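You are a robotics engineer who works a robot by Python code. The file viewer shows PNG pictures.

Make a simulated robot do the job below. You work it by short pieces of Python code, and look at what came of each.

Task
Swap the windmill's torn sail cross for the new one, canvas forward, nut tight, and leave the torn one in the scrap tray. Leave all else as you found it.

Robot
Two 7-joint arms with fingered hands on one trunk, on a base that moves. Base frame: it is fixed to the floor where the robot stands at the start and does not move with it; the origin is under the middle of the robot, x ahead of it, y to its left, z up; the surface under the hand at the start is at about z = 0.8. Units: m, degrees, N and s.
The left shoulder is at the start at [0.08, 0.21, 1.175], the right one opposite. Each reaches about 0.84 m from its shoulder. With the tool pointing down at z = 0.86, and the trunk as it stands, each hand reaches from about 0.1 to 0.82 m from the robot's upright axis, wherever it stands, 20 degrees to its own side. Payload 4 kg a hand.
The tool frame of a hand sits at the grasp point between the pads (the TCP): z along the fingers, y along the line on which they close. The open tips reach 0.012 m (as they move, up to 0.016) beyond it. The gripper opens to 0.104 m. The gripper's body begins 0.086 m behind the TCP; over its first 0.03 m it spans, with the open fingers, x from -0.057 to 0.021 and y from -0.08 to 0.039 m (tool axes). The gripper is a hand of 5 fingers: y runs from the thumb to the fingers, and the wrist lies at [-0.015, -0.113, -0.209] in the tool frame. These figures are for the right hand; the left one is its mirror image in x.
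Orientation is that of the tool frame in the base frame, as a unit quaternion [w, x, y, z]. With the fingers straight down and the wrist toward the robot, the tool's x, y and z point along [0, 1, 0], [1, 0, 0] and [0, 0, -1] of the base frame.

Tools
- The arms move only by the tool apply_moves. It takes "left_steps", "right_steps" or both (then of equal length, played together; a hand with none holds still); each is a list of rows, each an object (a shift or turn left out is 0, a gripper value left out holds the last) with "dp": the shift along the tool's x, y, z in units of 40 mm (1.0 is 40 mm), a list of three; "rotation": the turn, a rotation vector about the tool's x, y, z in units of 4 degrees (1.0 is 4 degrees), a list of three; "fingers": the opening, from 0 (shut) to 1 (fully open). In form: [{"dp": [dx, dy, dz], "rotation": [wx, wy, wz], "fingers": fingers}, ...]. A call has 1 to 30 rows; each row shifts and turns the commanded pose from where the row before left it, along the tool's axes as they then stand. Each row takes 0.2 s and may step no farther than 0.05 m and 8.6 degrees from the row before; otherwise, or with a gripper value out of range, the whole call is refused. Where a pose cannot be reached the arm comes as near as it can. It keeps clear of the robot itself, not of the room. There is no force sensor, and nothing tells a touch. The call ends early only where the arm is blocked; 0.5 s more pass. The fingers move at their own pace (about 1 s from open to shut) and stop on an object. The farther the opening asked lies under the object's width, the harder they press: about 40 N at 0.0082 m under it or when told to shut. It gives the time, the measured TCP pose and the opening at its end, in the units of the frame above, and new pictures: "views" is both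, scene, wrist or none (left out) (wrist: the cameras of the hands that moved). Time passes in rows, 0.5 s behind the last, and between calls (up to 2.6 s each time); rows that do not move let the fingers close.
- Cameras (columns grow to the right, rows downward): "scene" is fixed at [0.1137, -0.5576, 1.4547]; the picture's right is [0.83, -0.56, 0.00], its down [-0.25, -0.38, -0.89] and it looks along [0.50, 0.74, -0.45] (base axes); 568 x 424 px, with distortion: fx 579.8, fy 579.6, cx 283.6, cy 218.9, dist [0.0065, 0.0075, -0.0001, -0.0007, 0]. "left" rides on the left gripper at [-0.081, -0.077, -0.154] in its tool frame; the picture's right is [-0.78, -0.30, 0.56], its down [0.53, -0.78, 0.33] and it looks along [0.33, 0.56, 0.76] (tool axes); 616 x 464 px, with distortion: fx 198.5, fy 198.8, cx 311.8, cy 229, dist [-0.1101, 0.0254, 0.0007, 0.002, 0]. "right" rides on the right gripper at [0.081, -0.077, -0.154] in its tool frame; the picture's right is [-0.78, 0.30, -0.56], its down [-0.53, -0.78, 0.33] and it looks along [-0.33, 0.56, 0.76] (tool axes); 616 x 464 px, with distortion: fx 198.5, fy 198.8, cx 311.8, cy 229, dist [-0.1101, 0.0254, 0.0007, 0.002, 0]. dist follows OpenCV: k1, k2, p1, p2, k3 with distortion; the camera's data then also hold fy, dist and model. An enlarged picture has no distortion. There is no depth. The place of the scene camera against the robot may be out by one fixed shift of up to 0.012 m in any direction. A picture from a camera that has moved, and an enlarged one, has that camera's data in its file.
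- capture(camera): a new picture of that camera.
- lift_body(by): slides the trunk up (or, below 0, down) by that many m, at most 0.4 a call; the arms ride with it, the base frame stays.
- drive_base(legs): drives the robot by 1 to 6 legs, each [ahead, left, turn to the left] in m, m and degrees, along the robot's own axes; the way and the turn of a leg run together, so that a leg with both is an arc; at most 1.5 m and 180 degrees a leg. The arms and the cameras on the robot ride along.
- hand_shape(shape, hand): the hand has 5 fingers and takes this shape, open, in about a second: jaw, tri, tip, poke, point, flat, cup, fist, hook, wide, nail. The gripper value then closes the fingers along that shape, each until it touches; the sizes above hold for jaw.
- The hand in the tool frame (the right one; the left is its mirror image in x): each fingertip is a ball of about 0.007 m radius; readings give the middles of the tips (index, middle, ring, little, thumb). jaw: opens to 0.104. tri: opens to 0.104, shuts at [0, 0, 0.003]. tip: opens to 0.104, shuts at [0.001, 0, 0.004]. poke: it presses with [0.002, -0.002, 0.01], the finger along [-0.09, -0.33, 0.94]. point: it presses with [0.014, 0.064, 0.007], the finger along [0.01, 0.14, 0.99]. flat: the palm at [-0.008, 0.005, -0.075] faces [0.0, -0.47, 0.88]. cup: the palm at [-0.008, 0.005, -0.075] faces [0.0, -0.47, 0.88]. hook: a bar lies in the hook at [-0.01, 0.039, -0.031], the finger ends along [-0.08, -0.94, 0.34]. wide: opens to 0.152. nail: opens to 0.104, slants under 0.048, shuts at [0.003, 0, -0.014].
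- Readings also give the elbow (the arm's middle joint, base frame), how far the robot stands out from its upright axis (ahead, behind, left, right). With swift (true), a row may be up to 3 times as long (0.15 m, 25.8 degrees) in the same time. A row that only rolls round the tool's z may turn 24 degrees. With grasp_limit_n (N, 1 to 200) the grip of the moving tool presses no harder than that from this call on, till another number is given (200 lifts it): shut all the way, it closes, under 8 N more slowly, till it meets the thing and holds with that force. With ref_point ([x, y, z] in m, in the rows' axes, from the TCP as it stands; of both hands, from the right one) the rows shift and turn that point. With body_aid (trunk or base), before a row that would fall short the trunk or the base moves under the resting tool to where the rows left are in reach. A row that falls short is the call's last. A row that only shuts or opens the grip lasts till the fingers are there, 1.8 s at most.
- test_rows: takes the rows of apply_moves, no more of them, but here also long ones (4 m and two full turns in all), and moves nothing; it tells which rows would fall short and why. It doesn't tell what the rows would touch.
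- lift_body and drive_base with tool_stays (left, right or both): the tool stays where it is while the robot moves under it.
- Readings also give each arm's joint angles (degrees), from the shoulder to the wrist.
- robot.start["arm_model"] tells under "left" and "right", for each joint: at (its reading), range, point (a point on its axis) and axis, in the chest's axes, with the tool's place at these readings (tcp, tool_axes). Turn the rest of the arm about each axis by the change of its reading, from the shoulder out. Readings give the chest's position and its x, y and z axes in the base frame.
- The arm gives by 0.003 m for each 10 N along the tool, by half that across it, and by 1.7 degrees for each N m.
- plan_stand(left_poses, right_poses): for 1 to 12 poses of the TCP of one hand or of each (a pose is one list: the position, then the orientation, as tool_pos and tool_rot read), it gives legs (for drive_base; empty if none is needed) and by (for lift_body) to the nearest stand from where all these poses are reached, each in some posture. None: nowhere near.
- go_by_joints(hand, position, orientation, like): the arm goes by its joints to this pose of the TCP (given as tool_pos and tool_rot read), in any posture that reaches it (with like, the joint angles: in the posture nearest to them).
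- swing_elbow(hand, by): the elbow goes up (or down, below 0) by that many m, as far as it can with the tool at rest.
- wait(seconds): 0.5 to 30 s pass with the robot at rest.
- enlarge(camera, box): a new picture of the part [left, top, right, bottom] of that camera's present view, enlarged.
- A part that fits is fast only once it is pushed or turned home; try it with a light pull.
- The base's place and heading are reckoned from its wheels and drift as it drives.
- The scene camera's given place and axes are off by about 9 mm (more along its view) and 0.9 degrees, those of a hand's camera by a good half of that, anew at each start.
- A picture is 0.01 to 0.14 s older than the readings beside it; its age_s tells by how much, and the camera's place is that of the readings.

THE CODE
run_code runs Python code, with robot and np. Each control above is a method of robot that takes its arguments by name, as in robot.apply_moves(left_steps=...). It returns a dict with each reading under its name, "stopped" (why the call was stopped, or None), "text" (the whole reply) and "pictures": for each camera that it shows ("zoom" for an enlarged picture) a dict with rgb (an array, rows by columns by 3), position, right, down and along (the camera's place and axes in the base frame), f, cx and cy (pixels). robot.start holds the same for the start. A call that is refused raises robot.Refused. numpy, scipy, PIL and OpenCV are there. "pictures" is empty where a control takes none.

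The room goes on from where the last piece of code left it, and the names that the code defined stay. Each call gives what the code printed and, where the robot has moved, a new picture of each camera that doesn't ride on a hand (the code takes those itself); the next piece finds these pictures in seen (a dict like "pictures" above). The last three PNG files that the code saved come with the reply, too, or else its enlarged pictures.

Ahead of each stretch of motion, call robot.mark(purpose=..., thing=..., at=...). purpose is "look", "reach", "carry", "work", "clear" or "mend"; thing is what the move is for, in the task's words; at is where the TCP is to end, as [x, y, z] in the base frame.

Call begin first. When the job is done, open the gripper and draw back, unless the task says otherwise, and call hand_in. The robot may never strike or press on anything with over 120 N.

Request:
begin()

```text
The code runs in /workdir/runs/start0.
time: 0.0
left_tool_pos: [0.4956, 0.2232, 1.1702]
left_tool_rot: [-0.001, 0.708, 0.707, -0.001]
left_gripper_width: 0.1037
left_shape: jaw
left_fingertips: [[-0.0065, 0.0586, 0.003], [0.0108, 0.0589, 0.0032], [0.0286, 0.0598, -0.0005], [0.043, 0.0567, -0.0191], [0.0001, -0.0582, 0.002]]
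left_joint angles: [40.2, 88.0, -38.6, 97.8, 61.2, -115.4, 36.9]
left_elbow: [0.2991, 0.4126, 1.1485]
right_tool_pos: [0.519, -0.2571, 1.164]
right_tool_rot: [-0.001, 0.707, 0.707, 0.001]
right_gripper_width: 0.1035
right_shape: jaw
right_fingertips: [[0.0061, 0.0582, 0.003], [-0.0105, 0.0588, 0.003], [-0.0276, 0.0591, 0.0002], [-0.0421, 0.0571, -0.0193], [0.0005, -0.0596, 0.0022]]
right_joint angles: [39.3, 83.1, -34.0, 93.5, 53.7, -115.5, 26.8]
right_elbow: [0.3053, -0.4072, 1.1246]
trunk travel left (down, up): [-0.55, 0.29]
robot x, y, heading: [0.0031, -0.0018, -0.3]
stands out: [0.594, 0.27, 0.49, 0.481]
chest position: [0.0037, -0.001, 1.1751]
chest axes: [[1.0, 0.0, -0.0029], [0.0, 1.0, 0.0], [0.0029, 0.0, 1.0]]
at 0 s; pictures: scene
```

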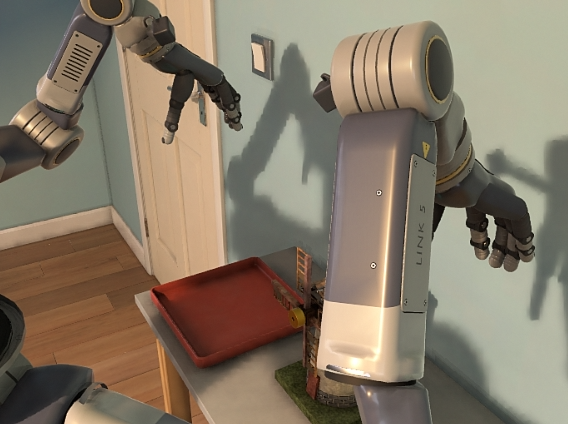

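```python
from PIL import Image
print(robot.start.keys())
print(robot.start["arm_model"])
for c in ["left","right"]:
    r=robot.capture(camera=c)
    p=r["pictures"][c]
    print({k:v for k,v in p.items() if k!='rgb'})
    Image.fromarray(p['rgb']).resize((1232,928),Image.LANCZOS).save(f"{c}0.png")
r=robot.enlarge(camera="scene",box=[230,220,430,424])
p=r['pictures']['zoom']; print({k:v for k,v in p.items() if k!='rgb'}, p['rgb'].shape)
Image.fromarray(p['rgb']).save("z.png")
```

```text
dict_keys(['stopped', 'text', 'time', 'left_tool_pos', 'left_tool_rot', 'left_gripper_width', 'left_shape', 'left_fingertips', 'left_joint angles', 'left_elbow', 'right_tool_pos', 'right_tool_rot', 'right_gripper_width', 'right_shape', 'right_fingertips', 'right_joint angles', 'right_elbow', 'trunk travel left (down, up)', 'robot x, y, heading', 'stands out', 'chest position', 'chest axes', 'pictures', 'arm_model'])
{'left': {'at': [40.23, 87.95, -38.64, 97.82, 61.24, -115.44, 36.9], 'range': [[-107.0, 107.0], [-66.0, 124.0], [-147.0, 147.0], [2.0, 147.0], [-164.0, 164.0], [-115.0, 115.0], [-172.0, 172.0]], 'point': [[0.0764, 0.2101, 0.0703], [0.0766, 0.2101, 0.0003], [0.1453, 0.2681, -0.0027], [0.2971, 0.4129, -0.0254], [0.311, 0.3493, 0.0479], [0.3752, 0.2387, 0.2069], [0.4176, 0.2387, 0.1512]], 'axis': [[-0.0029, 0.0, 1.0], [0.6459, -0.7634, 0.0019], [-0.763, -0.6455, 0.0336], [0.4892, -0.6107, -0.6226], [-0.3147, 0.5422, -0.7791], [-0.4777, -0.7998, -0.3636], [-0.6055, -0.0001, 0.7959]], 'slides': [False, False, False, False, False, False, False], 'tcp': [0.4896, 0.2237, -0.0018], 'tool_axes': [[-0.0002, 1.0, 0.0001], [1.0, 0.0002, 0.0046], [0.0046, 0.0001, -1.0]]}, 'right': {'at': [39.3, 83.11, -33.99, 93.49, 53.73, -115.46, 26.8], 'range': [[-107.0, 107.0], [-66.0, 124.0], [-147.0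, 147.0], [2.0, 147.0], [-164.0, 164.0], [-115.0, 115.0], [-172.0, 172.0]], 'point': [[0.0764, -0.2099, 0.0703], [0.0766, -0.2099, 0.0003], [0.1458, -0.2665, -0.0103], [0.2986, -0.406, -0.0515], [0.3194, -0.3548, 0.0295], [0.3971, -0.2717, 0.1989], [0.4395, -0.2717, 0.1432]], 'axis': [[0.0029, 0.0, -1.0], [-0.6333, -0.7739, -0.0018], [0.7686, -0.6287, -0.1178], [-0.4748, -0.6842, 0.5536], [0.3811, 0.4072, 0.83], [0.3587, -0.8926, 0.2732], [0.6056, -0.0002, -0.7958]], 'slides': [False, False, False, False, False, False, False], 'tcp': [0.5115, -0.2568, -0.0098], 'tool_axes': [[0.0001, 1.0, -0.0002], [1.0, -0.0001, 0.0047], [0.0047, -0.0002, -1.0]]}}
{'position': array([0.4194, 0.143 , 1.3251]), 'right': array([-0.2965, -0.7761, -0.5565]), 'down': array([-0.777 ,  0.5348, -0.3319]), 'along': array([ 0.5553,  0.3341, -0.7616]), 'f': 198.5, 'cx': 311.8, 'cy': 229.0, 'fy': 198.8, 'dist': array([-0.1101,  0.0254,  0.0007,  0.002 ,  0.    ]), 'model': 'radial', 'age_s': 0.023}
{'position': array([ 0.4431, -0.175 ,  1.3174]), 'right': array([ 0.297 , -0.7752,  0.5575]), 'down': array([-0.7778, -0.5351, -0.3297]), 'along': array([ 0.5538, -0.3358, -0.7619]), 'f': 198.5, 'cx': 311.8, 'cy': 229.0, 'fy': 198.8, 'dist': array([-0.1101,  0.0254,  0.0007,  0.002 ,  0.    ]), 'model': 'radial', 'age_s': 0.05}
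{'position': array([ 0.1137, -0.5576,  1.4547]), 'right': array([ 0.8272, -0.5619,  0.    ]), 'down': array([-0.2549, -0.3753, -0.8911]), 'along': array([ 0.5008,  0.7372, -0.4537]), 'f': 1197.6, 'cx': 188.1, 'cy': -2.3, 'age_s': 0.054} (421, 568, 3)
at 0 s; pictures: left0.png, right0.png, z.png
```

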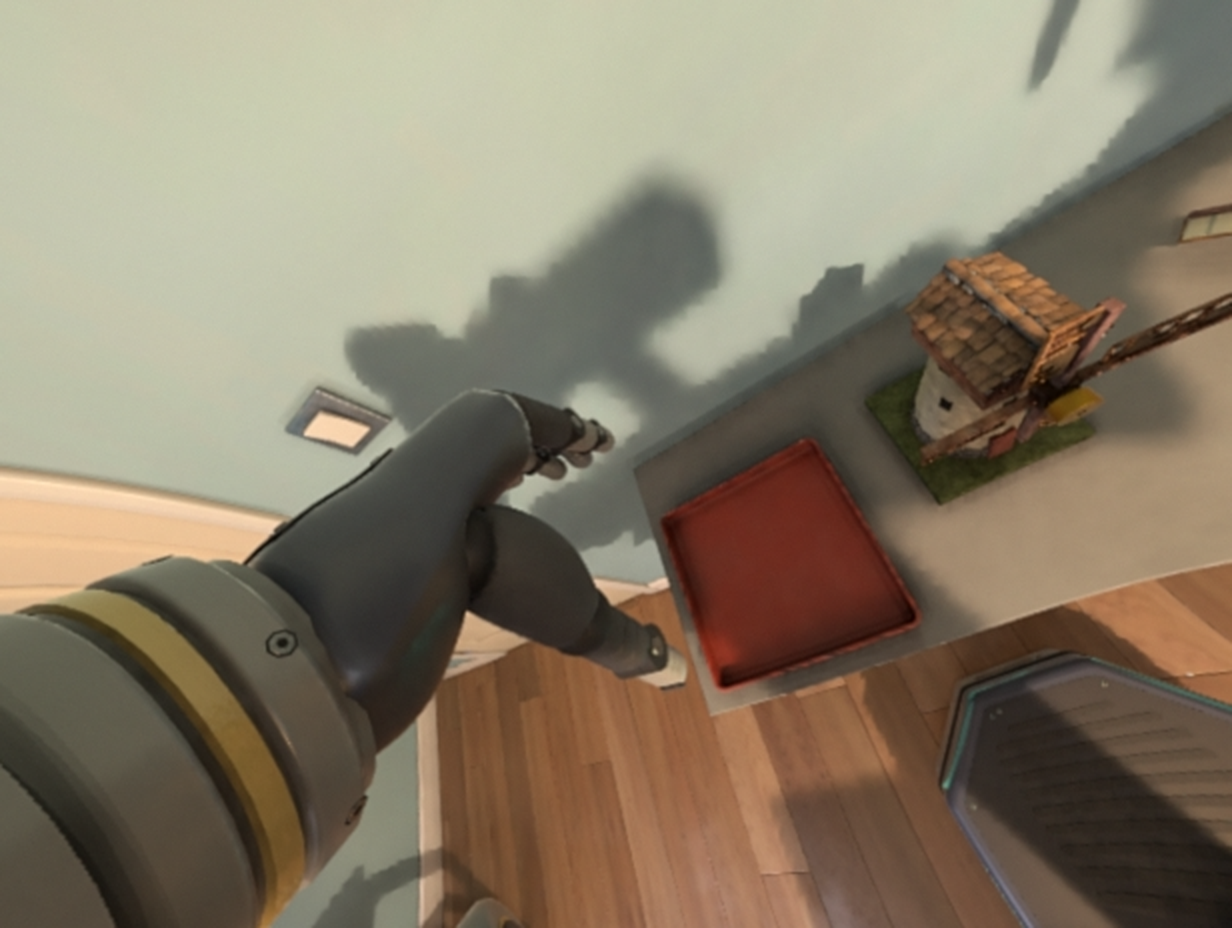

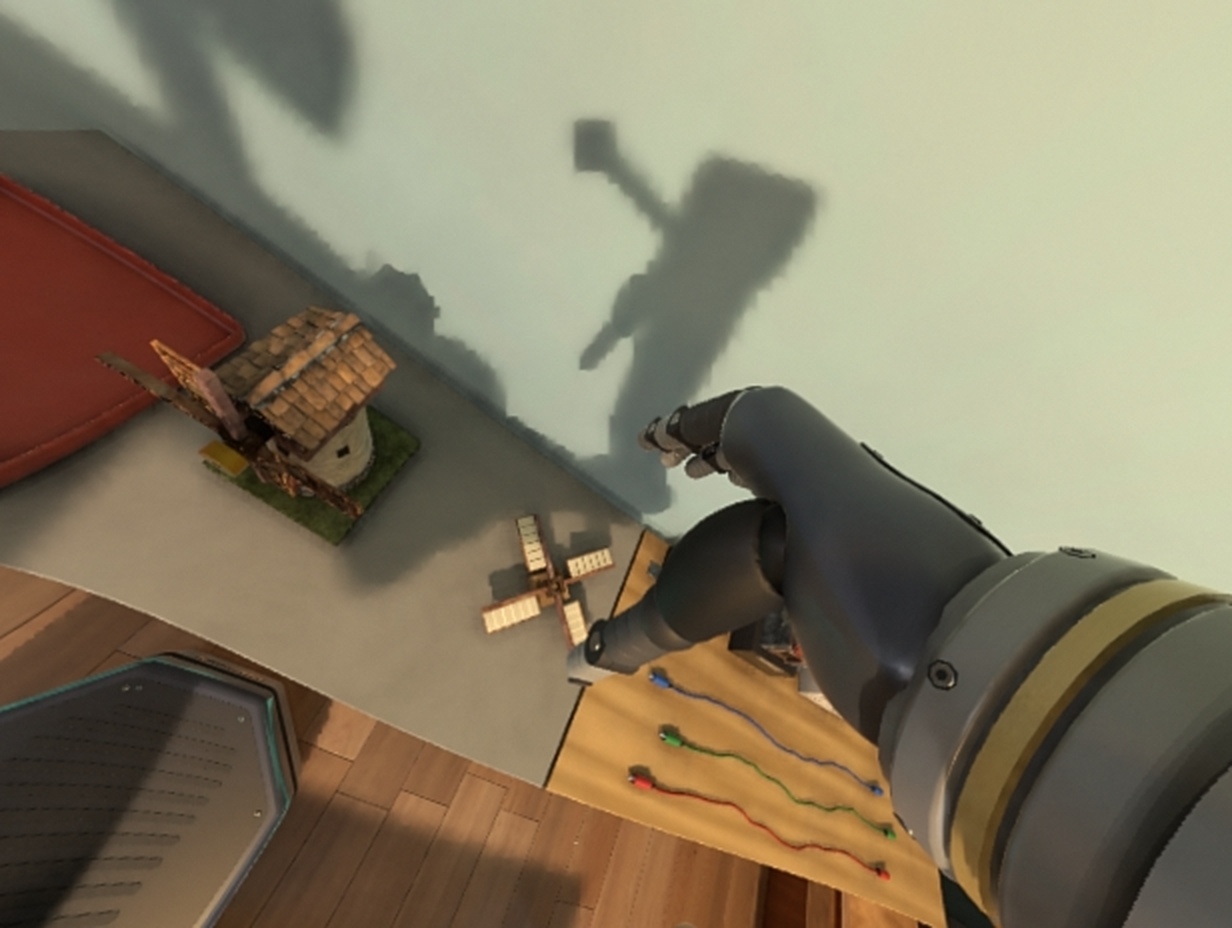

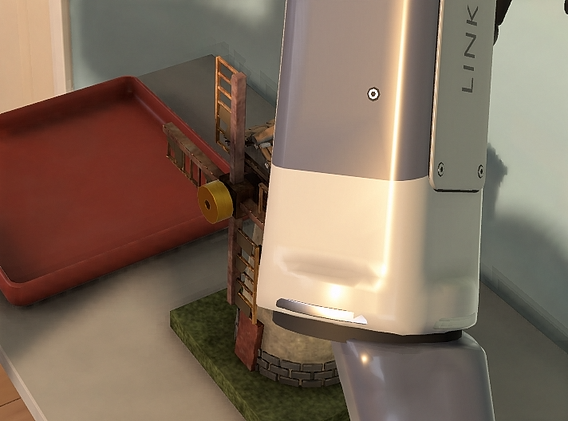

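```python
def zoom(cam,box,name,scale=2):
    r=robot.enlarge(camera=cam,box=box)
    p=r['pictures']['zoom']
    im=Image.fromarray(p['rgb']); im=im.resize((int(im.width*scale),int(im.height*scale)),Image.LANCZOS); im.save(name)
    p=dict(p); p['scale']=scale
    print(name,{k:v for k,v in p.items() if k!='rgb'}, p['rgb'].shape)
    return p
zs=zoom("scene",[265,240,355,380],"zs.png")
zl=zoom("left",[440,110,616,260],"zl.png")
zr=zoom("right",[40,140,220,280],"zr.png")
```

```text
zs.png {'position': array([ 0.1137, -0.5576,  1.4547]), 'right': array([ 0.8272, -0.5619,  0.    ]), 'down': array([-0.2549, -0.3753, -0.8911]), 'along': array([ 0.5008,  0.7372, -0.4537]), 'f': 1744.4, 'cx': 204.5, 'cy': -63.6, 'age_s': 0.054, 'scale': 2} (421, 568, 3)
zl.png {'position': array([0.4194, 0.143 , 1.3251]), 'right': array([-0.2965, -0.7761, -0.5565]), 'down': array([-0.777 ,  0.5348, -0.3319]), 'along': array([ 0.5553,  0.3341, -0.7616]), 'f': 543.5, 'cx': -335.8, 'cy': 368.1, 'age_s': 0.023, 'scale': 2} (462, 616, 3)
zr.png {'position': array([ 0.4431, -0.175 ,  1.3174]), 'right': array([ 0.297 , -0.7752,  0.5575]), 'down': array([-0.7778, -0.5351, -0.3297]), 'along': array([ 0.5538, -0.3358, -0.7619]), 'f': 564.0, 'cx': 884.2, 'cy': 293.0, 'age_s': 0.05, 'scale': 2} (462, 616, 3)
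at 0 s; pictures: zs.png, zl.png, zr.png
```

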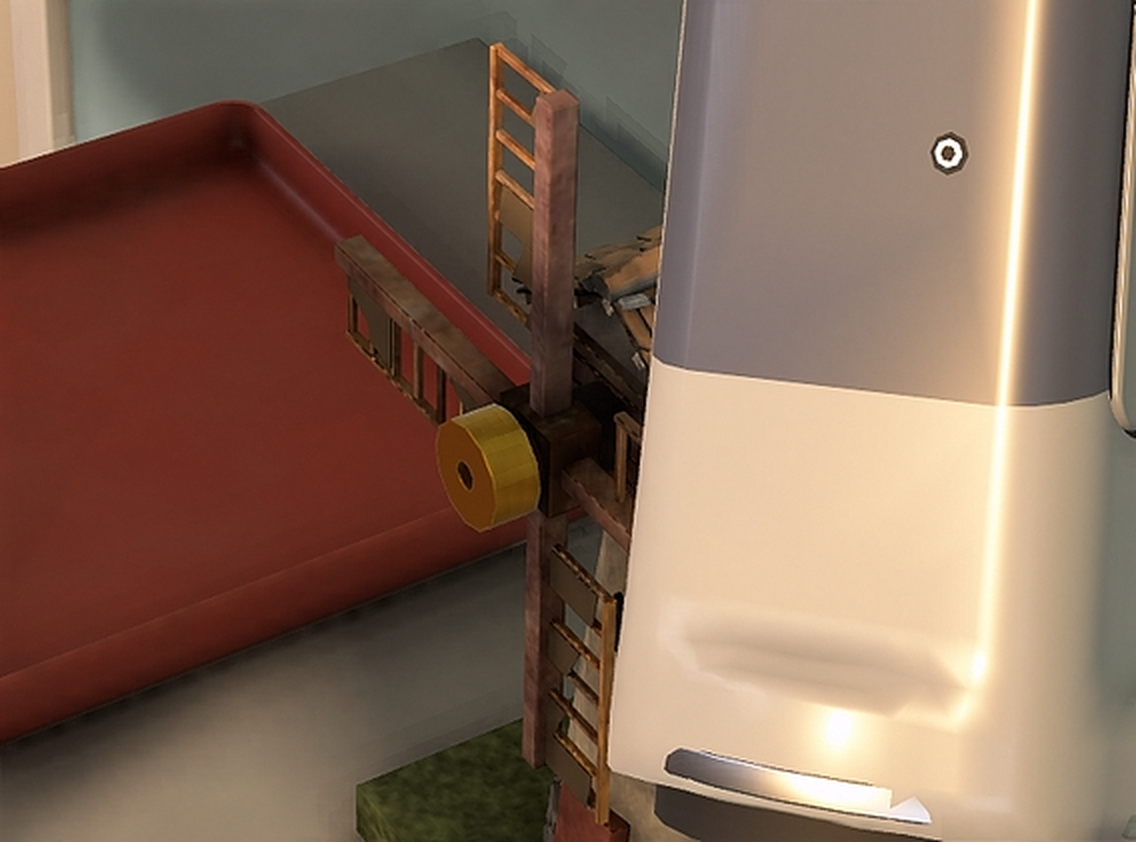

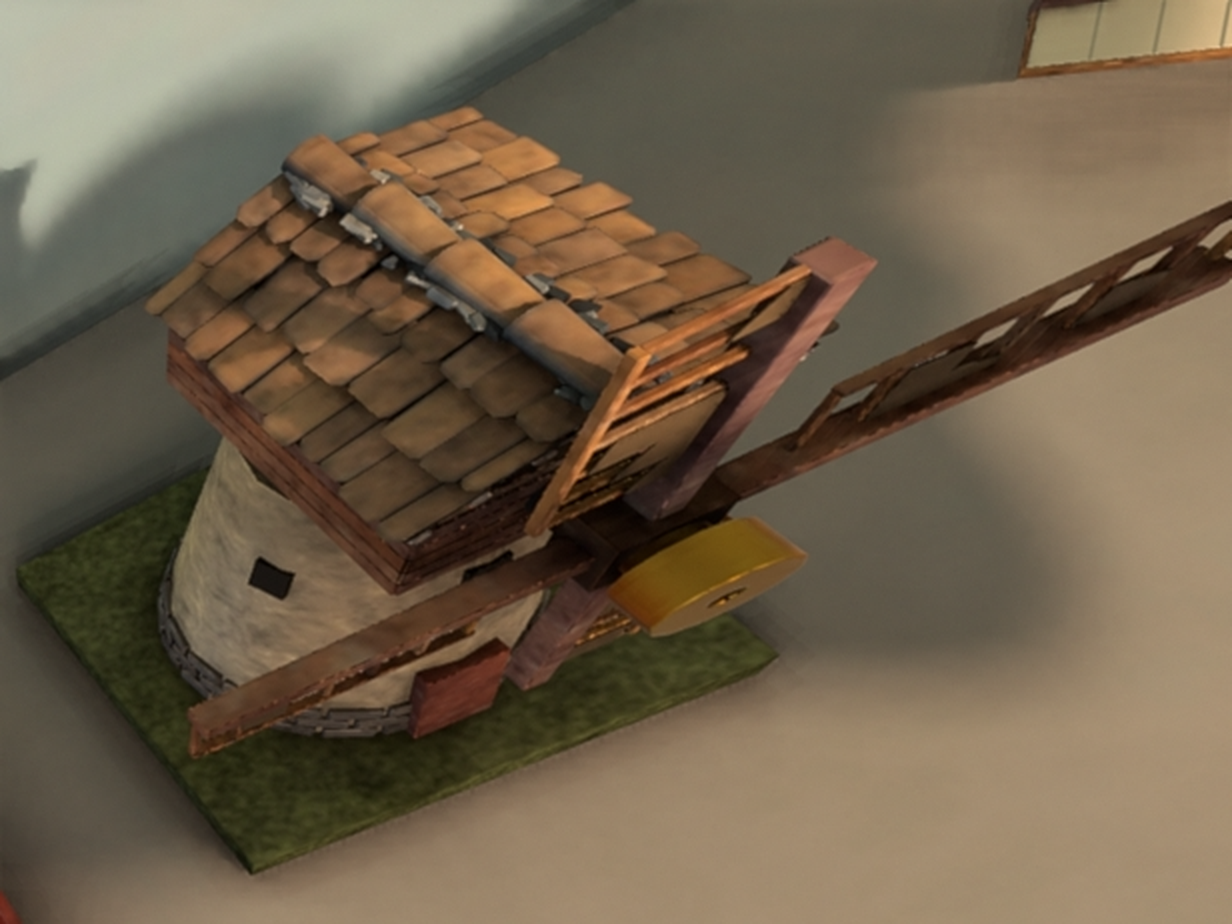

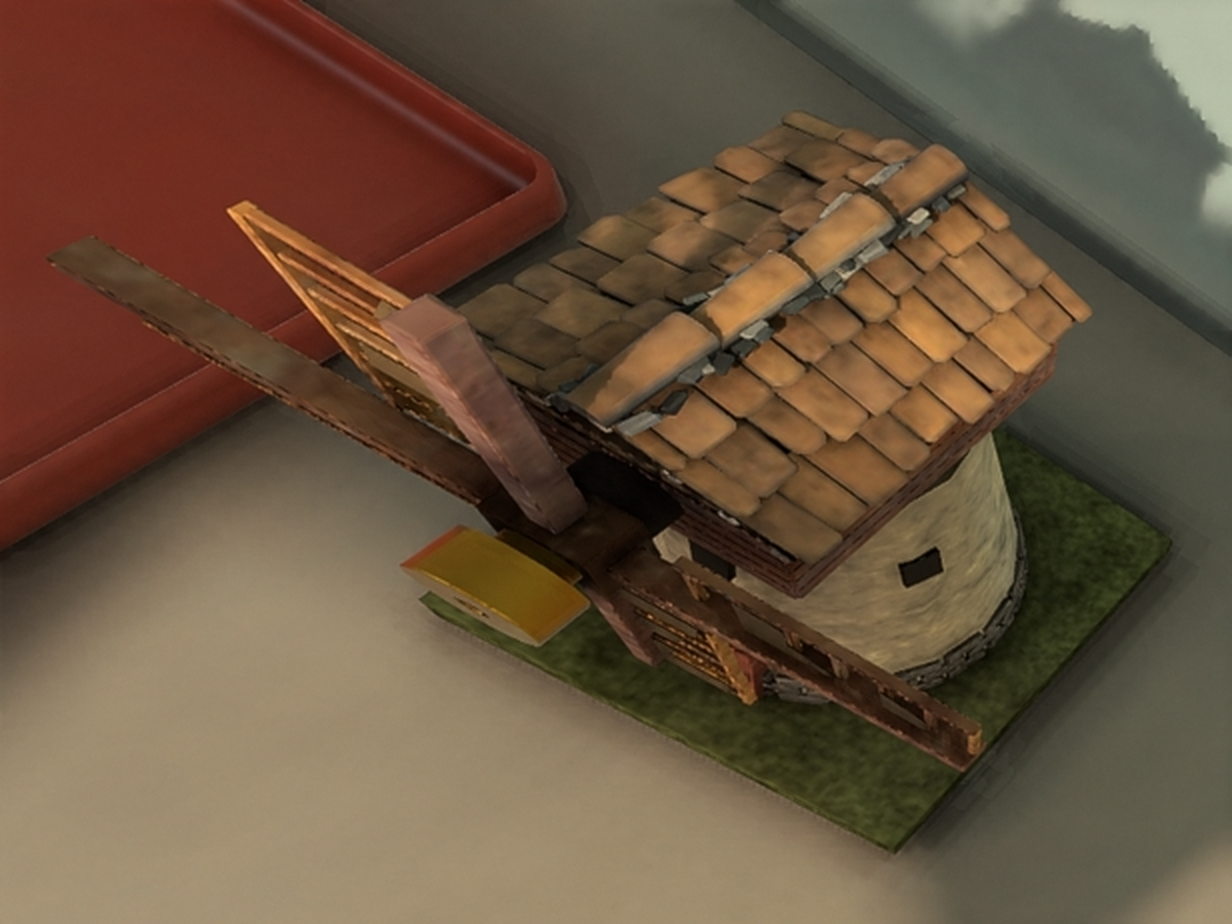

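```python
import cv2
from scipy.spatial.transform import Rotation as Rot
np.set_printoptions(precision=4,suppress=True,linewidth=150)
def ray(p,u,v):
    s=p.get('scale',1)
    u=(u+0.5)/s-0.5; v=(v+0.5)/s-0.5
    if 'dist' in p and p['dist'] is not None:
        K=np.array([[p['f'],0,p['cx']],[0,p.get('fy',p['f']),p['cy']],[0,0,1]])
        x,y=cv2.undistortPointsIter(np.array([[[u,v]]],float),K,np.array(p['dist']),None,None,(3,100,1e-9))[0,0]
    else:
        x=(u-p['cx'])/p['f']; y=(v-p['cy'])/p['f']
    d=x*p['right']+y*p['down']+p['along']
    return np.array(p['position']),d/np.linalg.norm(d)
def tri(*obs):
    A=np.zeros((3,3));b=np.zeros(3);R=[]
    for p,u,v in obs:
        o,d=ray(p,u,v);M=np.eye(3)-np.outer(d,d);A+=M;b+=M@o;R.append((o,M))
    X=np.linalg.solve(A,b)
    return X,np.array([np.linalg.norm(M@(X-o)) for o,M in R])
def onz(p,u,v,z,ax=2):
    o,d=ray(p,u,v);return o+d*(z-o[ax])/d[ax]
def proj(p,X):
    q=np.array(X)-p['position'];x=q@p['right']/(q@p['along']);y=q@p['down']/(q@p['along'])
    if 'dist' in p:
        k1,k2,p1,p2,k3=p['dist'];r2=x*x+y*y;f=1+k1*r2+k2*r2*r2
        x,y=x*f+2*p1*x*y+p2*(r2+2*x*x),y*f+p1*(r2+2*y*y)+2*p2*x*y
    s=p.get('scale',1)
    return np.array([(p['f']*x+p['cx']+.5)*s-.5,(p.get('fy',p['f'])*y+p['cy']+.5)*s-.5])
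print('nut face',tri((zs,465,474),(zl,727,598),(zr,482,610)),tri((zl,727,598),(zr,482,610)))
print('top spar',tri((zs,557,100),(zl,833,260),(zr,425,319)),tri((zl,833,260),(zr,425,319)))
print('left spar tip top front',tri((zs,337,243),(zl,192,735),(zr,48,259)))
print('upper lattice corner',tri((zs,497,45),(zl,637,352),(zr,240,205)))
print('base FL top',tri((zs,358,787),(zl,252,868),(zr,420,598)))
print('base FR',tri((zl,778,656),(zr,895,850)))
print('ridge back',tri((zl,305,145),(zr,950,153)))
zn=zoom("right",[230,245,320,335],"zn.png")
zn2=zoom("right",[255,275,295,310],"zn2.png")
zl2=zoom("left",[515,180,560,220],"zl2.png")
```

```text
nut face (array([ 0.4877, -0.0379,  0.9734]), array([0.0054, 0.0018, 0.0067])) (array([ 0.4904, -0.0406,  0.9654]), array([0.0025, 0.0025]))
top spar (array([ 0.5106, -0.0387,  1.0666]), array([0.0048, 0.0006, 0.0052])) (array([ 0.5132, -0.041 ,  1.0638]), array([0.0021, 0.0021]))
left spar tip top front (array([0.5148, 0.0589, 0.9726]), array([0.0049, 0.0017, 0.0059]))
upper lattice corner (array([ 0.5132, -0.0121,  1.0667]), array([0.0045, 0.0007, 0.0049]))
base FL top (array([0.5057, 0.0369, 0.8164]), array([0.0053, 0.0033, 0.0078]))
base FR (array([ 0.4985, -0.1185,  0.8026]), array([0.0021, 0.0021]))
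ridge back (array([ 0.6289, -0.0479,  1.0106]), array([0.0019, 0.0019]))
zn.png {'position': array([ 0.4431, -0.175 ,  1.3174]), 'right': array([ 0.297 , -0.7752,  0.5575]), 'down': array([-0.7778, -0.5351, -0.3297]), 'along': array([ 0.5538, -0.3358, -0.7619]), 'f': 961.1, 'cx': 496.6, 'cy': -77.3, 'age_s': 0.05, 'scale': 2} (462, 616, 3)
zn2.png {'position': array([ 0.4431, -0.175 ,  1.3174]), 'right': array([ 0.297 , -0.7752,  0.5575]), 'down': array([-0.7778, -0.5351, -0.3297]), 'along': array([ 0.5538, -0.3358, -0.7619]), 'f': 2481.3, 'cx': 780.0, 'cy': -578.2, 'age_s': 0.05, 'scale': 2} (462, 616, 3)
zl2.png {'position': array([0.4194, 0.143 , 1.3251]), 'right': array([-0.2965, -0.7761, -0.5565]), 'down': array([-0.777 ,  0.5348, -0.3319]), 'along': array([ 0.5553,  0.3341, -0.7616]), 'f': 2018.1, 'cx': -2249.5, 'cy': 564.6, 'age_s': 0.023, 'scale': 2} (462, 616, 3)
at 0 s; pictures: zn.png, zn2.png, zl2.png
```

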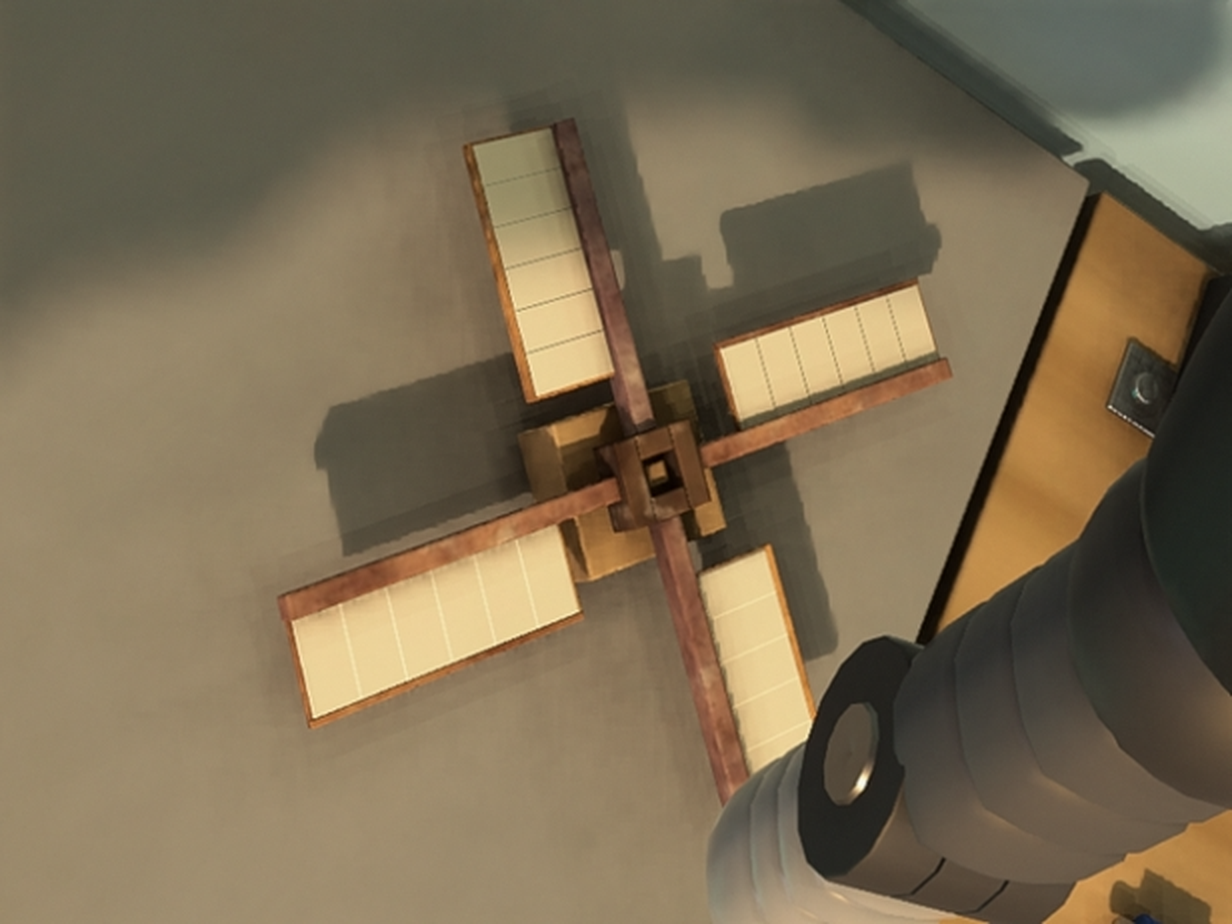

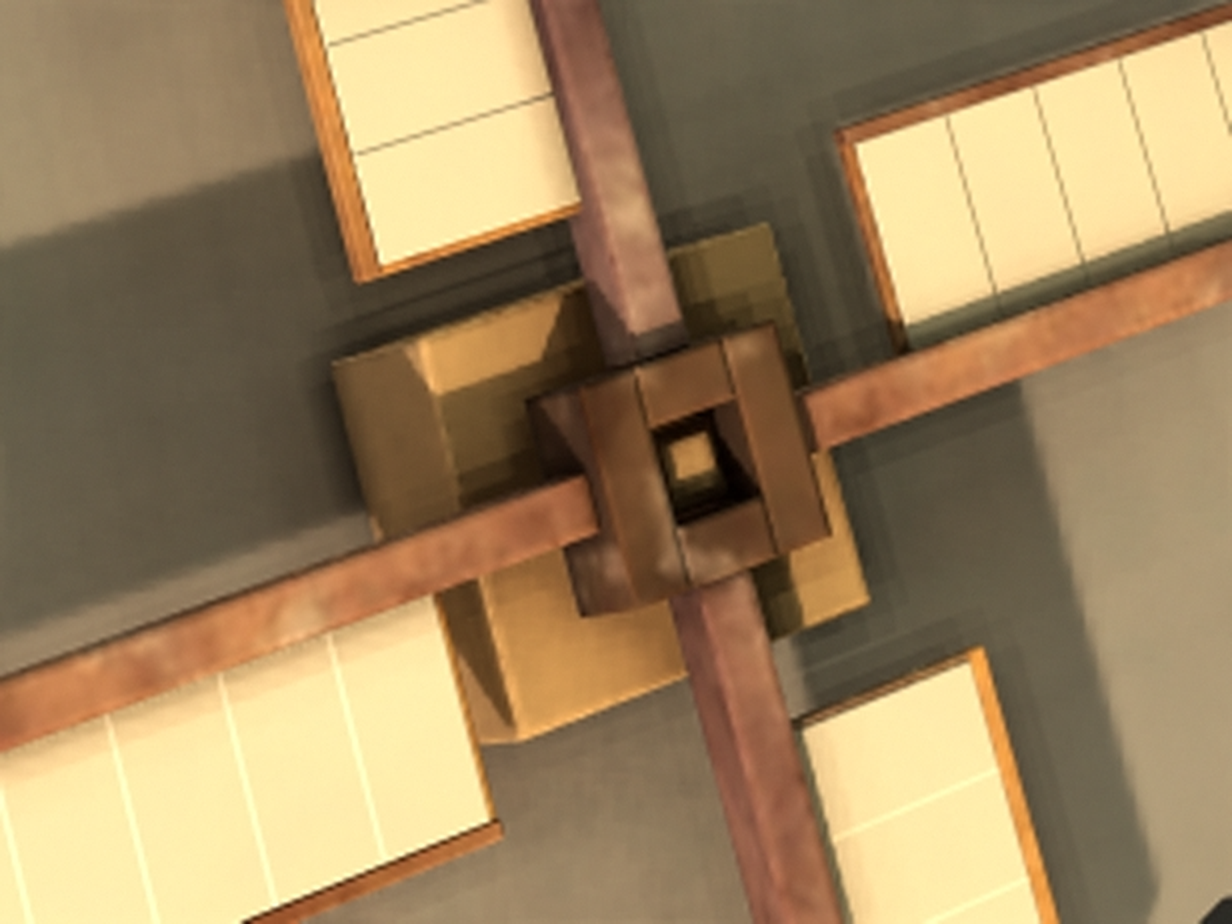

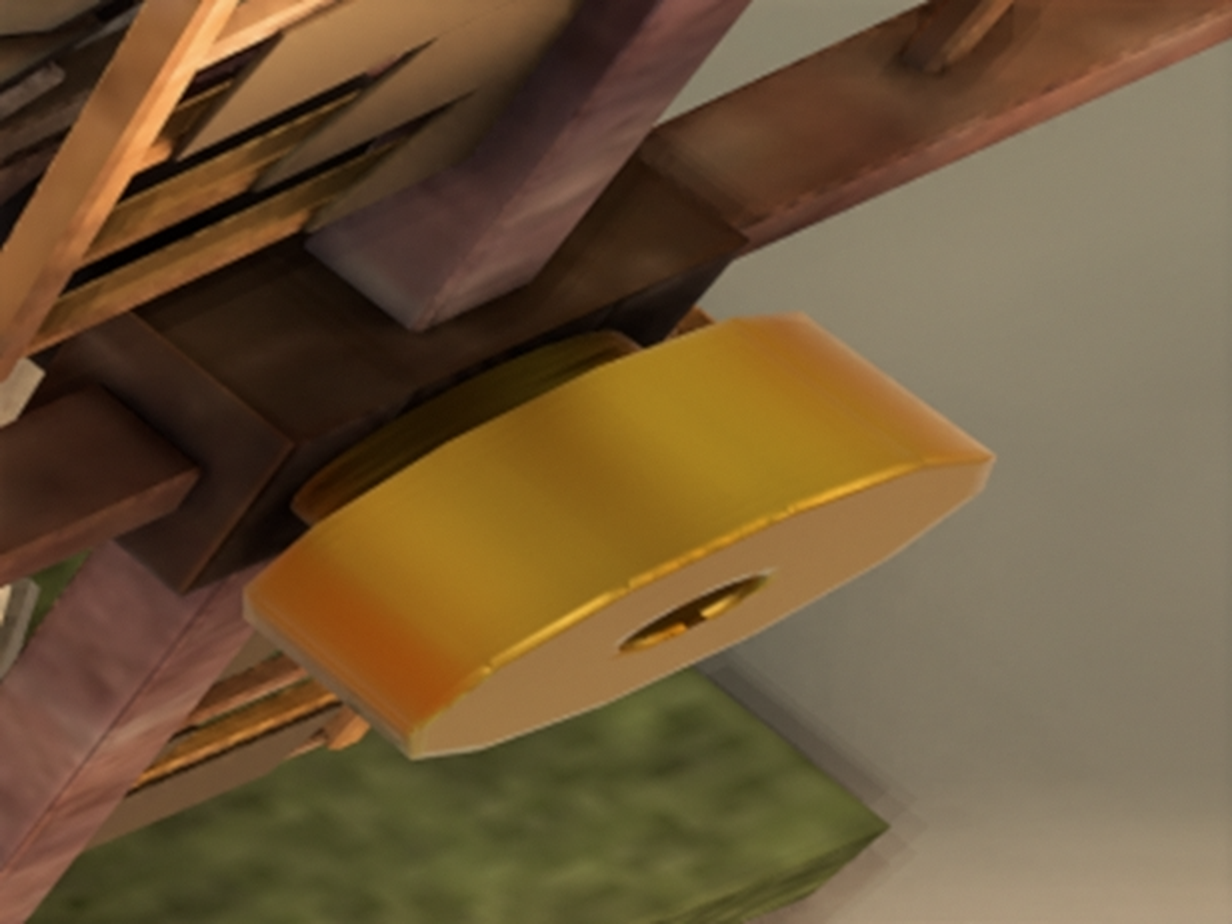

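```python
L0=dict(robot.capture(camera='left')['pictures']['left']);L0['scale']=2
R0=dict(robot.capture(camera='right')['pictures']['right']);R0['scale']=2
S0=dict(robot.start['pictures']['scene'])
print('table back-left',tri((L0,635,468),(S0,296,247),(R0,100,130)))
print('table front-left',tri((L0,712,714),(S0,134,294)))
print('tray back-right rim',tri((L0,808,438),(R0,243,330)))
print('tray back-left rim',tri((L0,662,520),(S0,257,257)))
print('tray front-left rim',tri((L0,720,688),(S0,150,290)))
print('tray front-right rim',tri((L0,920,622),(S0,199,361)))
print('table right front',onz(R0,543,785,0.8),'right back',onz(R0,643,527,0.8))
print('new cross corner',tri((zl,1021,76),(zn,465,146)))
for z in (0.82,0.83,0.84,0.85):
    print(z,[onz(zn,u,v,z) for u,v in [(662,476),(567,120),(283,607),(948,368)]], np.linalg.norm(onz(zn,283,607,z)-onz(zn,948,368,z)))
zr2=zoom("right",[100,200,145,240],"zr2.png")
zs2=zoom("scene",[285,295,325,335],"zs2.png")
zl3=zoom("left",[560,85,616,135],"zl3.png")
```

```text
table back-left (array([0.7741, 0.3581, 0.8039]), array([0.0035, 0.0062, 0.008 ]))
table front-left (array([0.4013, 0.3799, 0.814 ]), array([0.0012, 0.0012]))
tray back-right rim (array([0.6564, 0.1112, 0.8028]), array([0.0005, 0.0005]))
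tray back-left rim (array([0.6519, 0.3368, 0.834 ]), array([0.0021, 0.0021]))
tray front-left rim (array([0.4243, 0.3507, 0.8309]), array([0.0015, 0.0015]))
tray front-right rim (array([0.4108, 0.124 , 0.825 ]), array([0.0007, 0.0007]))
table right front [ 0.3546 -0.455   0.8   ] right back [ 0.7262 -0.4788  0.8   ]
new cross corner (array([ 0.6211, -0.2807,  0.8217]), array([0.0017, 0.0017]))
0.82 [array([ 0.5706, -0.3693,  0.82  ]), array([ 0.6441, -0.303 ,  0.82  ]), array([ 0.5047, -0.2932,  0.82  ]), array([ 0.6361, -0.4412,  0.82  ])] 0.1978799221140774
0.83 [array([ 0.568 , -0.3654,  0.83  ]), array([ 0.6401, -0.3004,  0.83  ]), array([ 0.5034, -0.2908,  0.83  ]), array([ 0.6322, -0.4358,  0.83  ])] 0.19390163658705523
0.84 [array([ 0.5654, -0.3615,  0.84  ]), array([ 0.6361, -0.2979,  0.84  ]), array([ 0.5022, -0.2884,  0.84  ]), array([ 0.6283, -0.4305,  0.84  ])] 0.1899233510600331
0.85 [array([ 0.5629, -0.3576,  0.85  ]), array([ 0.632 , -0.2953,  0.85  ]), array([ 0.501 , -0.2861,  0.85  ]), array([ 0.6244, -0.4251,  0.85  ])] 0.18594506553301113
zr2.png {'position': array([ 0.4431, -0.175 ,  1.3174]), 'right': array([ 0.297 , -0.7752,  0.5575]), 'down': array([-0.7778, -0.5351, -0.3297]), 'along': array([ 0.5538, -0.3358, -0.7619]), 'f': 2040.8, 'cx': 2470.0, 'cy': 337.3, 'age_s': 0.05, 'scale': 2} (462, 616, 3)
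zs2.png {'position': array([ 0.1137, -0.5576,  1.4547]), 'right': array([ 0.8272, -0.5619,  0.    ]), 'down': array([-0.2549, -0.3753, -0.8911]), 'along': array([ 0.5008,  0.7372, -0.4537]), 'f': 6107.5, 'cx': 58.4, 'cy': -802.2, 'age_s': 0.054, 'scale': 2} (421, 568, 3)
zl3.png {'position': array([0.4194, 0.143 , 1.3251]), 'right': array([-0.2965, -0.7761, -0.5565]), 'down': array([-0.777 ,  0.5348, -0.3319]), 'along': array([ 0.5553,  0.3341, -0.7616]), 'f': 1579.4, 'cx': -2123.5, 'cy': 1287.9, 'age_s': 0.023, 'scale': 2} (462, 616, 3)
at 0 s; pictures: zr2.png, zs2.png, zl3.png
```

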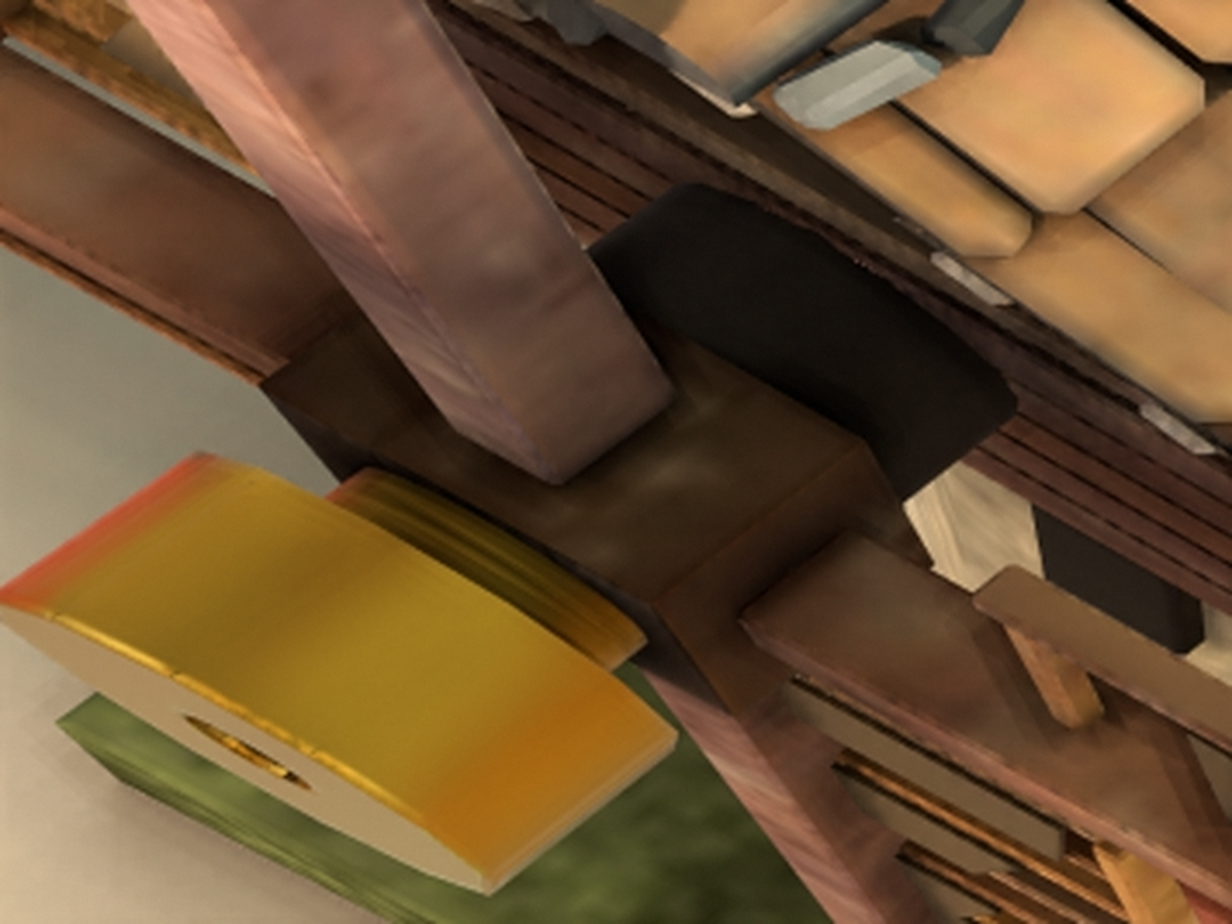

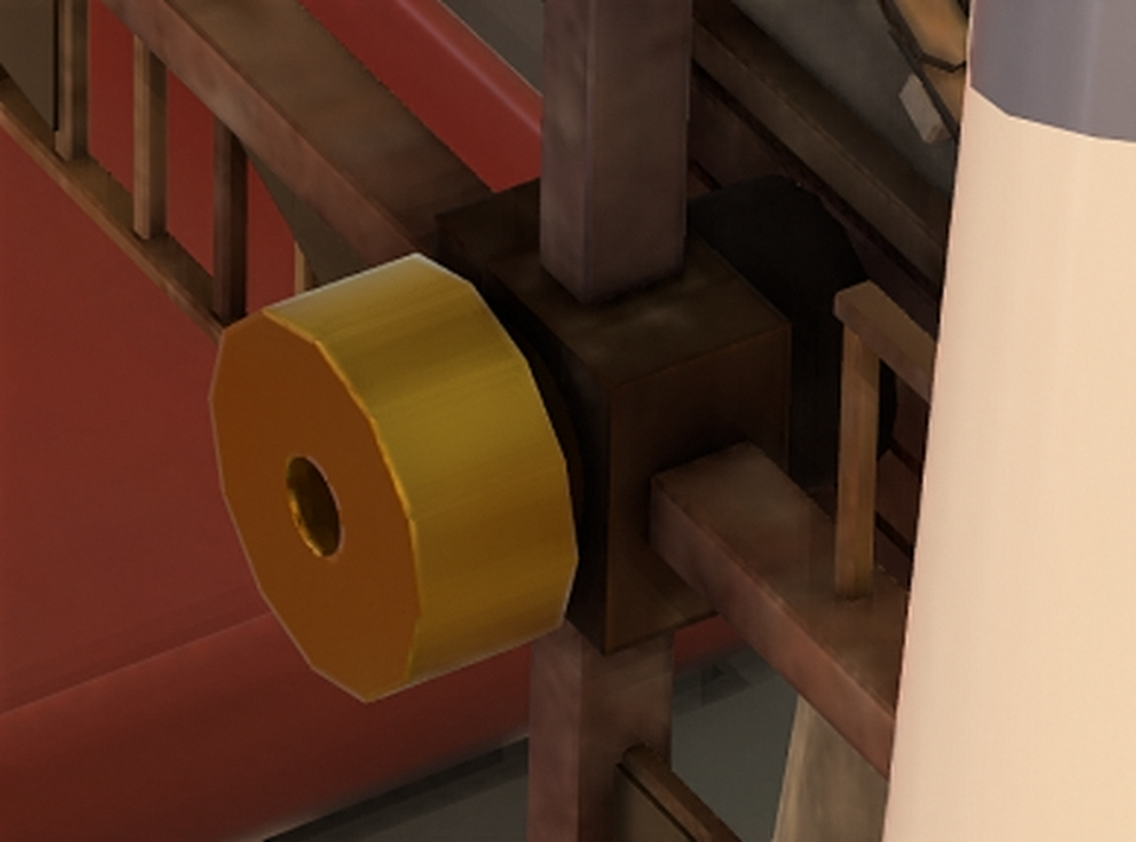

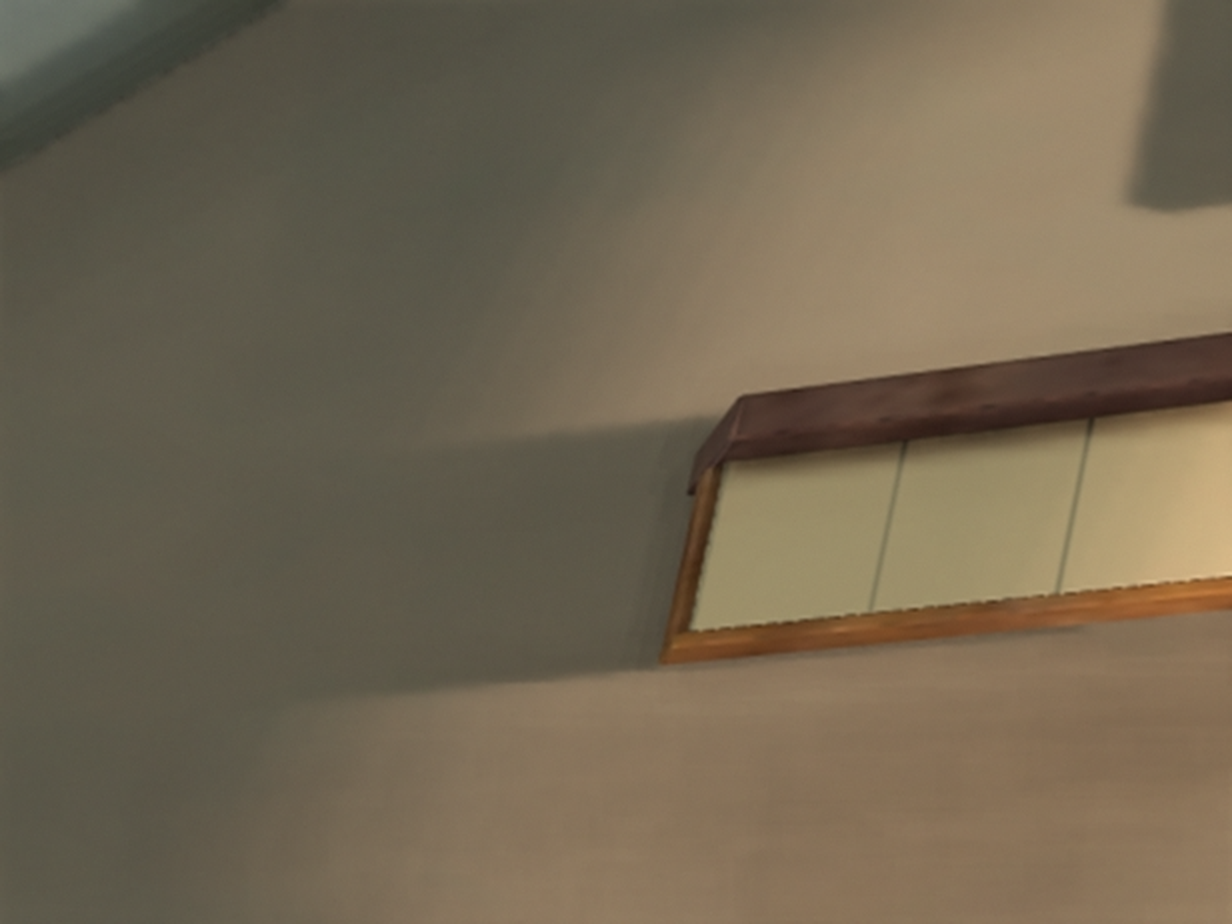

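```python
from scipy.optimize import least_squares
CAM_T={'left':np.array([-0.081,-0.077,-0.154]),'right':np.array([0.081,-0.077,-0.154])}
def corr(p,c):
    # c: 6-vector in camera axes (shift, rotvec)
    A=np.column_stack([p['right'],p['down'],p['along']])
    U,_,Vt=np.linalg.svd(A);A=U@Vt
    q=dict(p);q['position']=p['position']+A@c[:3]
    B=A@Rot.from_rotvec(c[3:]).as_matrix()
    q['right'],q['down'],q['along']=B.T
    return q
for p,n in [(zs,'scene'),(zs2,'scene'),(S0,'scene'),(zl,'left'),(zl2,'left'),(zl3,'left'),(L0,'left'),(zr,'right'),(zr2,'right'),(zn,'right'),(zn2,'right'),(R0,'right')]: p['cam']=n
names=['x','y','z','yaw','roll','h','t','w','sf','sb','R','nf','lw','la']
x0=dict(x=.506,y=-.04,z=.968,yaw=-.05,roll=0,h=.012,t=.016,w=.003,sf=.003,sb=.013,R=.097,nf=-.018,lw=.03,la=.008)
obs=[
(zs2,315,508,'nf,0,0'),(zs2,610,385,'0,-h,h'),(zs2,790,322,'t,-h,h'),(zs2,606,654,'0,-h,-h'),(zs2,437,215,'0,h,h'),(zs2,588,303,'sf,-w,h'),(zs2,686,270,'sb,-w,h'),(zs2,651,478,'sf,-h,w'),(zs2,748,444,'sb,-h,w'),(zs2,651,537,'sf,-h,-w'),
(zl2,696,612,'nf,0,0'),(zl2,293,441,'0,h,h'),(zl2,748,238,'0,-h,h'),(zl2,186,592,'0,h,-h'),(zl2,135,313,'t,h,h'),(zl2,655,130,'t,-h,h'),(zl2,420,330,'sf,w,h'),(zl2,305,240,'sb,w,h'),(zl2,533,280,'sf,-w,h'),(zl2,200,472,'sf,h,w'),(zl2,97,385,'sb,h,w'),
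(zr2,247,752,'nf,0,0'),(zr2,652,601,'0,-h,h'),(zr2,866,441,'t,-h,h'),(zr2,258,381,'0,h,h'),(zr2,738,718,'0,-h,-h'),(zr2,555,485,'sf,-w,h'),(zr2,675,398,'sb,-w,h'),(zr2,447,425,'sf,w,h'),(zr2,742,615,'sf,-h,w'),(zr2,845,533,'sb,-h,w'),
(zs,336,243,'sf,R,w'),(zs,361,235,'sb,R,w'),(zs,552,109,'sf,-w,R'),(zs,577,101,'sb,-w,R'),(zs,537,768,'sf,-w,-R'),(zs,497,45,'la,lw,R'),
(zl,878,261,'sf,-w,R'),(zl,831,237,'sb,-w,R'),(zl,790,261,'sb,w,R'),(zl,190,708,'sb,R,w'),(zl,637,351,'la,lw,R'),(zl,526,690,'sf,w,-R'),
(zr,48,259,'sf,R,w'),(zr,93,236,'sb,R,w'),(zr,382,321,'sf,w,R'),(zr,427,293,'sb,w,R'),(zr,466,319,'sb,-w,R'),(zr,240,205,'la,lw,R'),(zr,965,771,'sf,-R,-w'),
]
ties=[[(zs,358,787),(zl,252,868),(zr,420,598)],[(zl,778,656),(zr,895,849)],[(zl3,663,663),(zn,464,145)],[(zl3,741,397),(zn,573,118)],[(L0,712,714),(S0,134,294)],[(zs,478,38),(L0,635,468),(R0,100,130)]]
cams=['scene','left','right']
def millR(d): return Rot.from_euler('ZX',[d['yaw'],d['roll']]).as_matrix()
def res(v):
    d=dict(zip(names,v));C={c:v[len(names)+6*i:][:6] for i,c in enumerate(cams)}
    T=v[len(names)+18:].reshape(-1,3);r=[]
    Rm=millR(d);O=np.array([d['x'],d['y'],d['z']])
    for p,u,w_,e in obs:
        X=O+Rm@np.array(eval(e,{},d));r+=list((proj(corr(p,C[p['cam']]),X)-[u,w_])/3)
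    for X,t in zip(T,ties):
        for p,u,w_ in t: r+=list((proj(corr(p,C[p['cam']]),X)-[u,w_])/3)
    for c in cams:
        s=(.007,.009) if c=='scene' else (.003,.005)
        r+=list(C[c][:3]/s[0])+list(C[c][3:]/s[1])
    return np.array(r)
v0=np.r_[[x0[n] for n in names],np.zeros(18),np.concatenate([tri(*t)[0] for t in ties])]
s=least_squares(res,v0,loss='soft_l1',x_scale=0.01)
print({n:round(float(a),4) for n,a in zip(names,s.x)});print(s.x[14:32].reshape(3,6));print(s.x[32:].reshape(-1,3))
print(np.round(s.fun[:2*len(obs)].reshape(-1,2)*3).astype(int).tolist()); print(s.fun[2*len(obs):].round(1))
D=dict(zip(names,s.x));CC={c:s.x[14+6*i:][:6] for i,c in enumerate(cams)}
```

```text
{'x': 0.5043, 'y': -0.0382, 'z': 0.9736, 'yaw': -0.0647, 'roll': -0.0024, 'h': 0.011, 't': 0.0117, 'w': 0.0027, 'sf': 0.0031, 'sb': 0.0106, 'R': 0.0945, 'nf': -0.0161, 'lw': 0.0265, 'la': 0.0074}
[[ 0.0028 -0.0122 -0.0104 -0.0144  0.0016 -0.0021]
 [ 0.0011 -0.0018  0.0013  0.0032 -0.001   0.0018]
 [-0.0034  0.0005 -0.0013  0.0034 -0.0064 -0.0005]]
[[ 0.5066  0.0371  0.814 ]
 [ 0.4968 -0.1136  0.8139]
 [ 0.6163 -0.2714  0.8322]
 [ 0.6358 -0.2927  0.8381]
 [ 0.4049  0.384   0.8022]
 [ 0.7726  0.3576  0.8041]]
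[[0, 0], [6, 0], [-24, 8], [3, 2], [0, -4], [-1, 1], [-3, -1], [1, -5], [1, -7], [-1, 3], [-4, 4], [3, 0], [4, -1], [-5, 5], [-2, -4], [-83, -24], [-1, 1], [5, 6], [-2, 1], [9, -5], [10, -2], [0, 1], [2, 0], [-34, 24], [-1, 0], [2, 2], [1, -1], [0, -2], [12, 4], [-8, -3], [1, -8], [0, 2], [1, 1], [-1, 0], [3, -2], [-2, 2], [0, 0], [-2, 1], [1, 0], [0, -3], [1, 1], [-1, 3], [-1, 1], [-1, -2], [0, 0], [-2, 1], [2, 1], [-1, -3], [1, 1], [-3, 1]]
[-0.1  0.3 -0.  -0.6 -0.3 -0.1  0.   0.   0.  -0.  -0.  -0.1 -0.1  0.1  0.1  0.2  0.2 -0.5 -0.   0.3  0.5  0.1  0.  -0.1  0.   0.3  0.   0.1  0.4
 -1.7 -1.5 -1.6  0.2 -0.2  0.4 -0.6  0.4  0.6 -0.2  0.4 -1.1  0.2 -0.4  0.7 -1.3 -0.1]
at 0 s; pictures: none, as the robot has not moved
```

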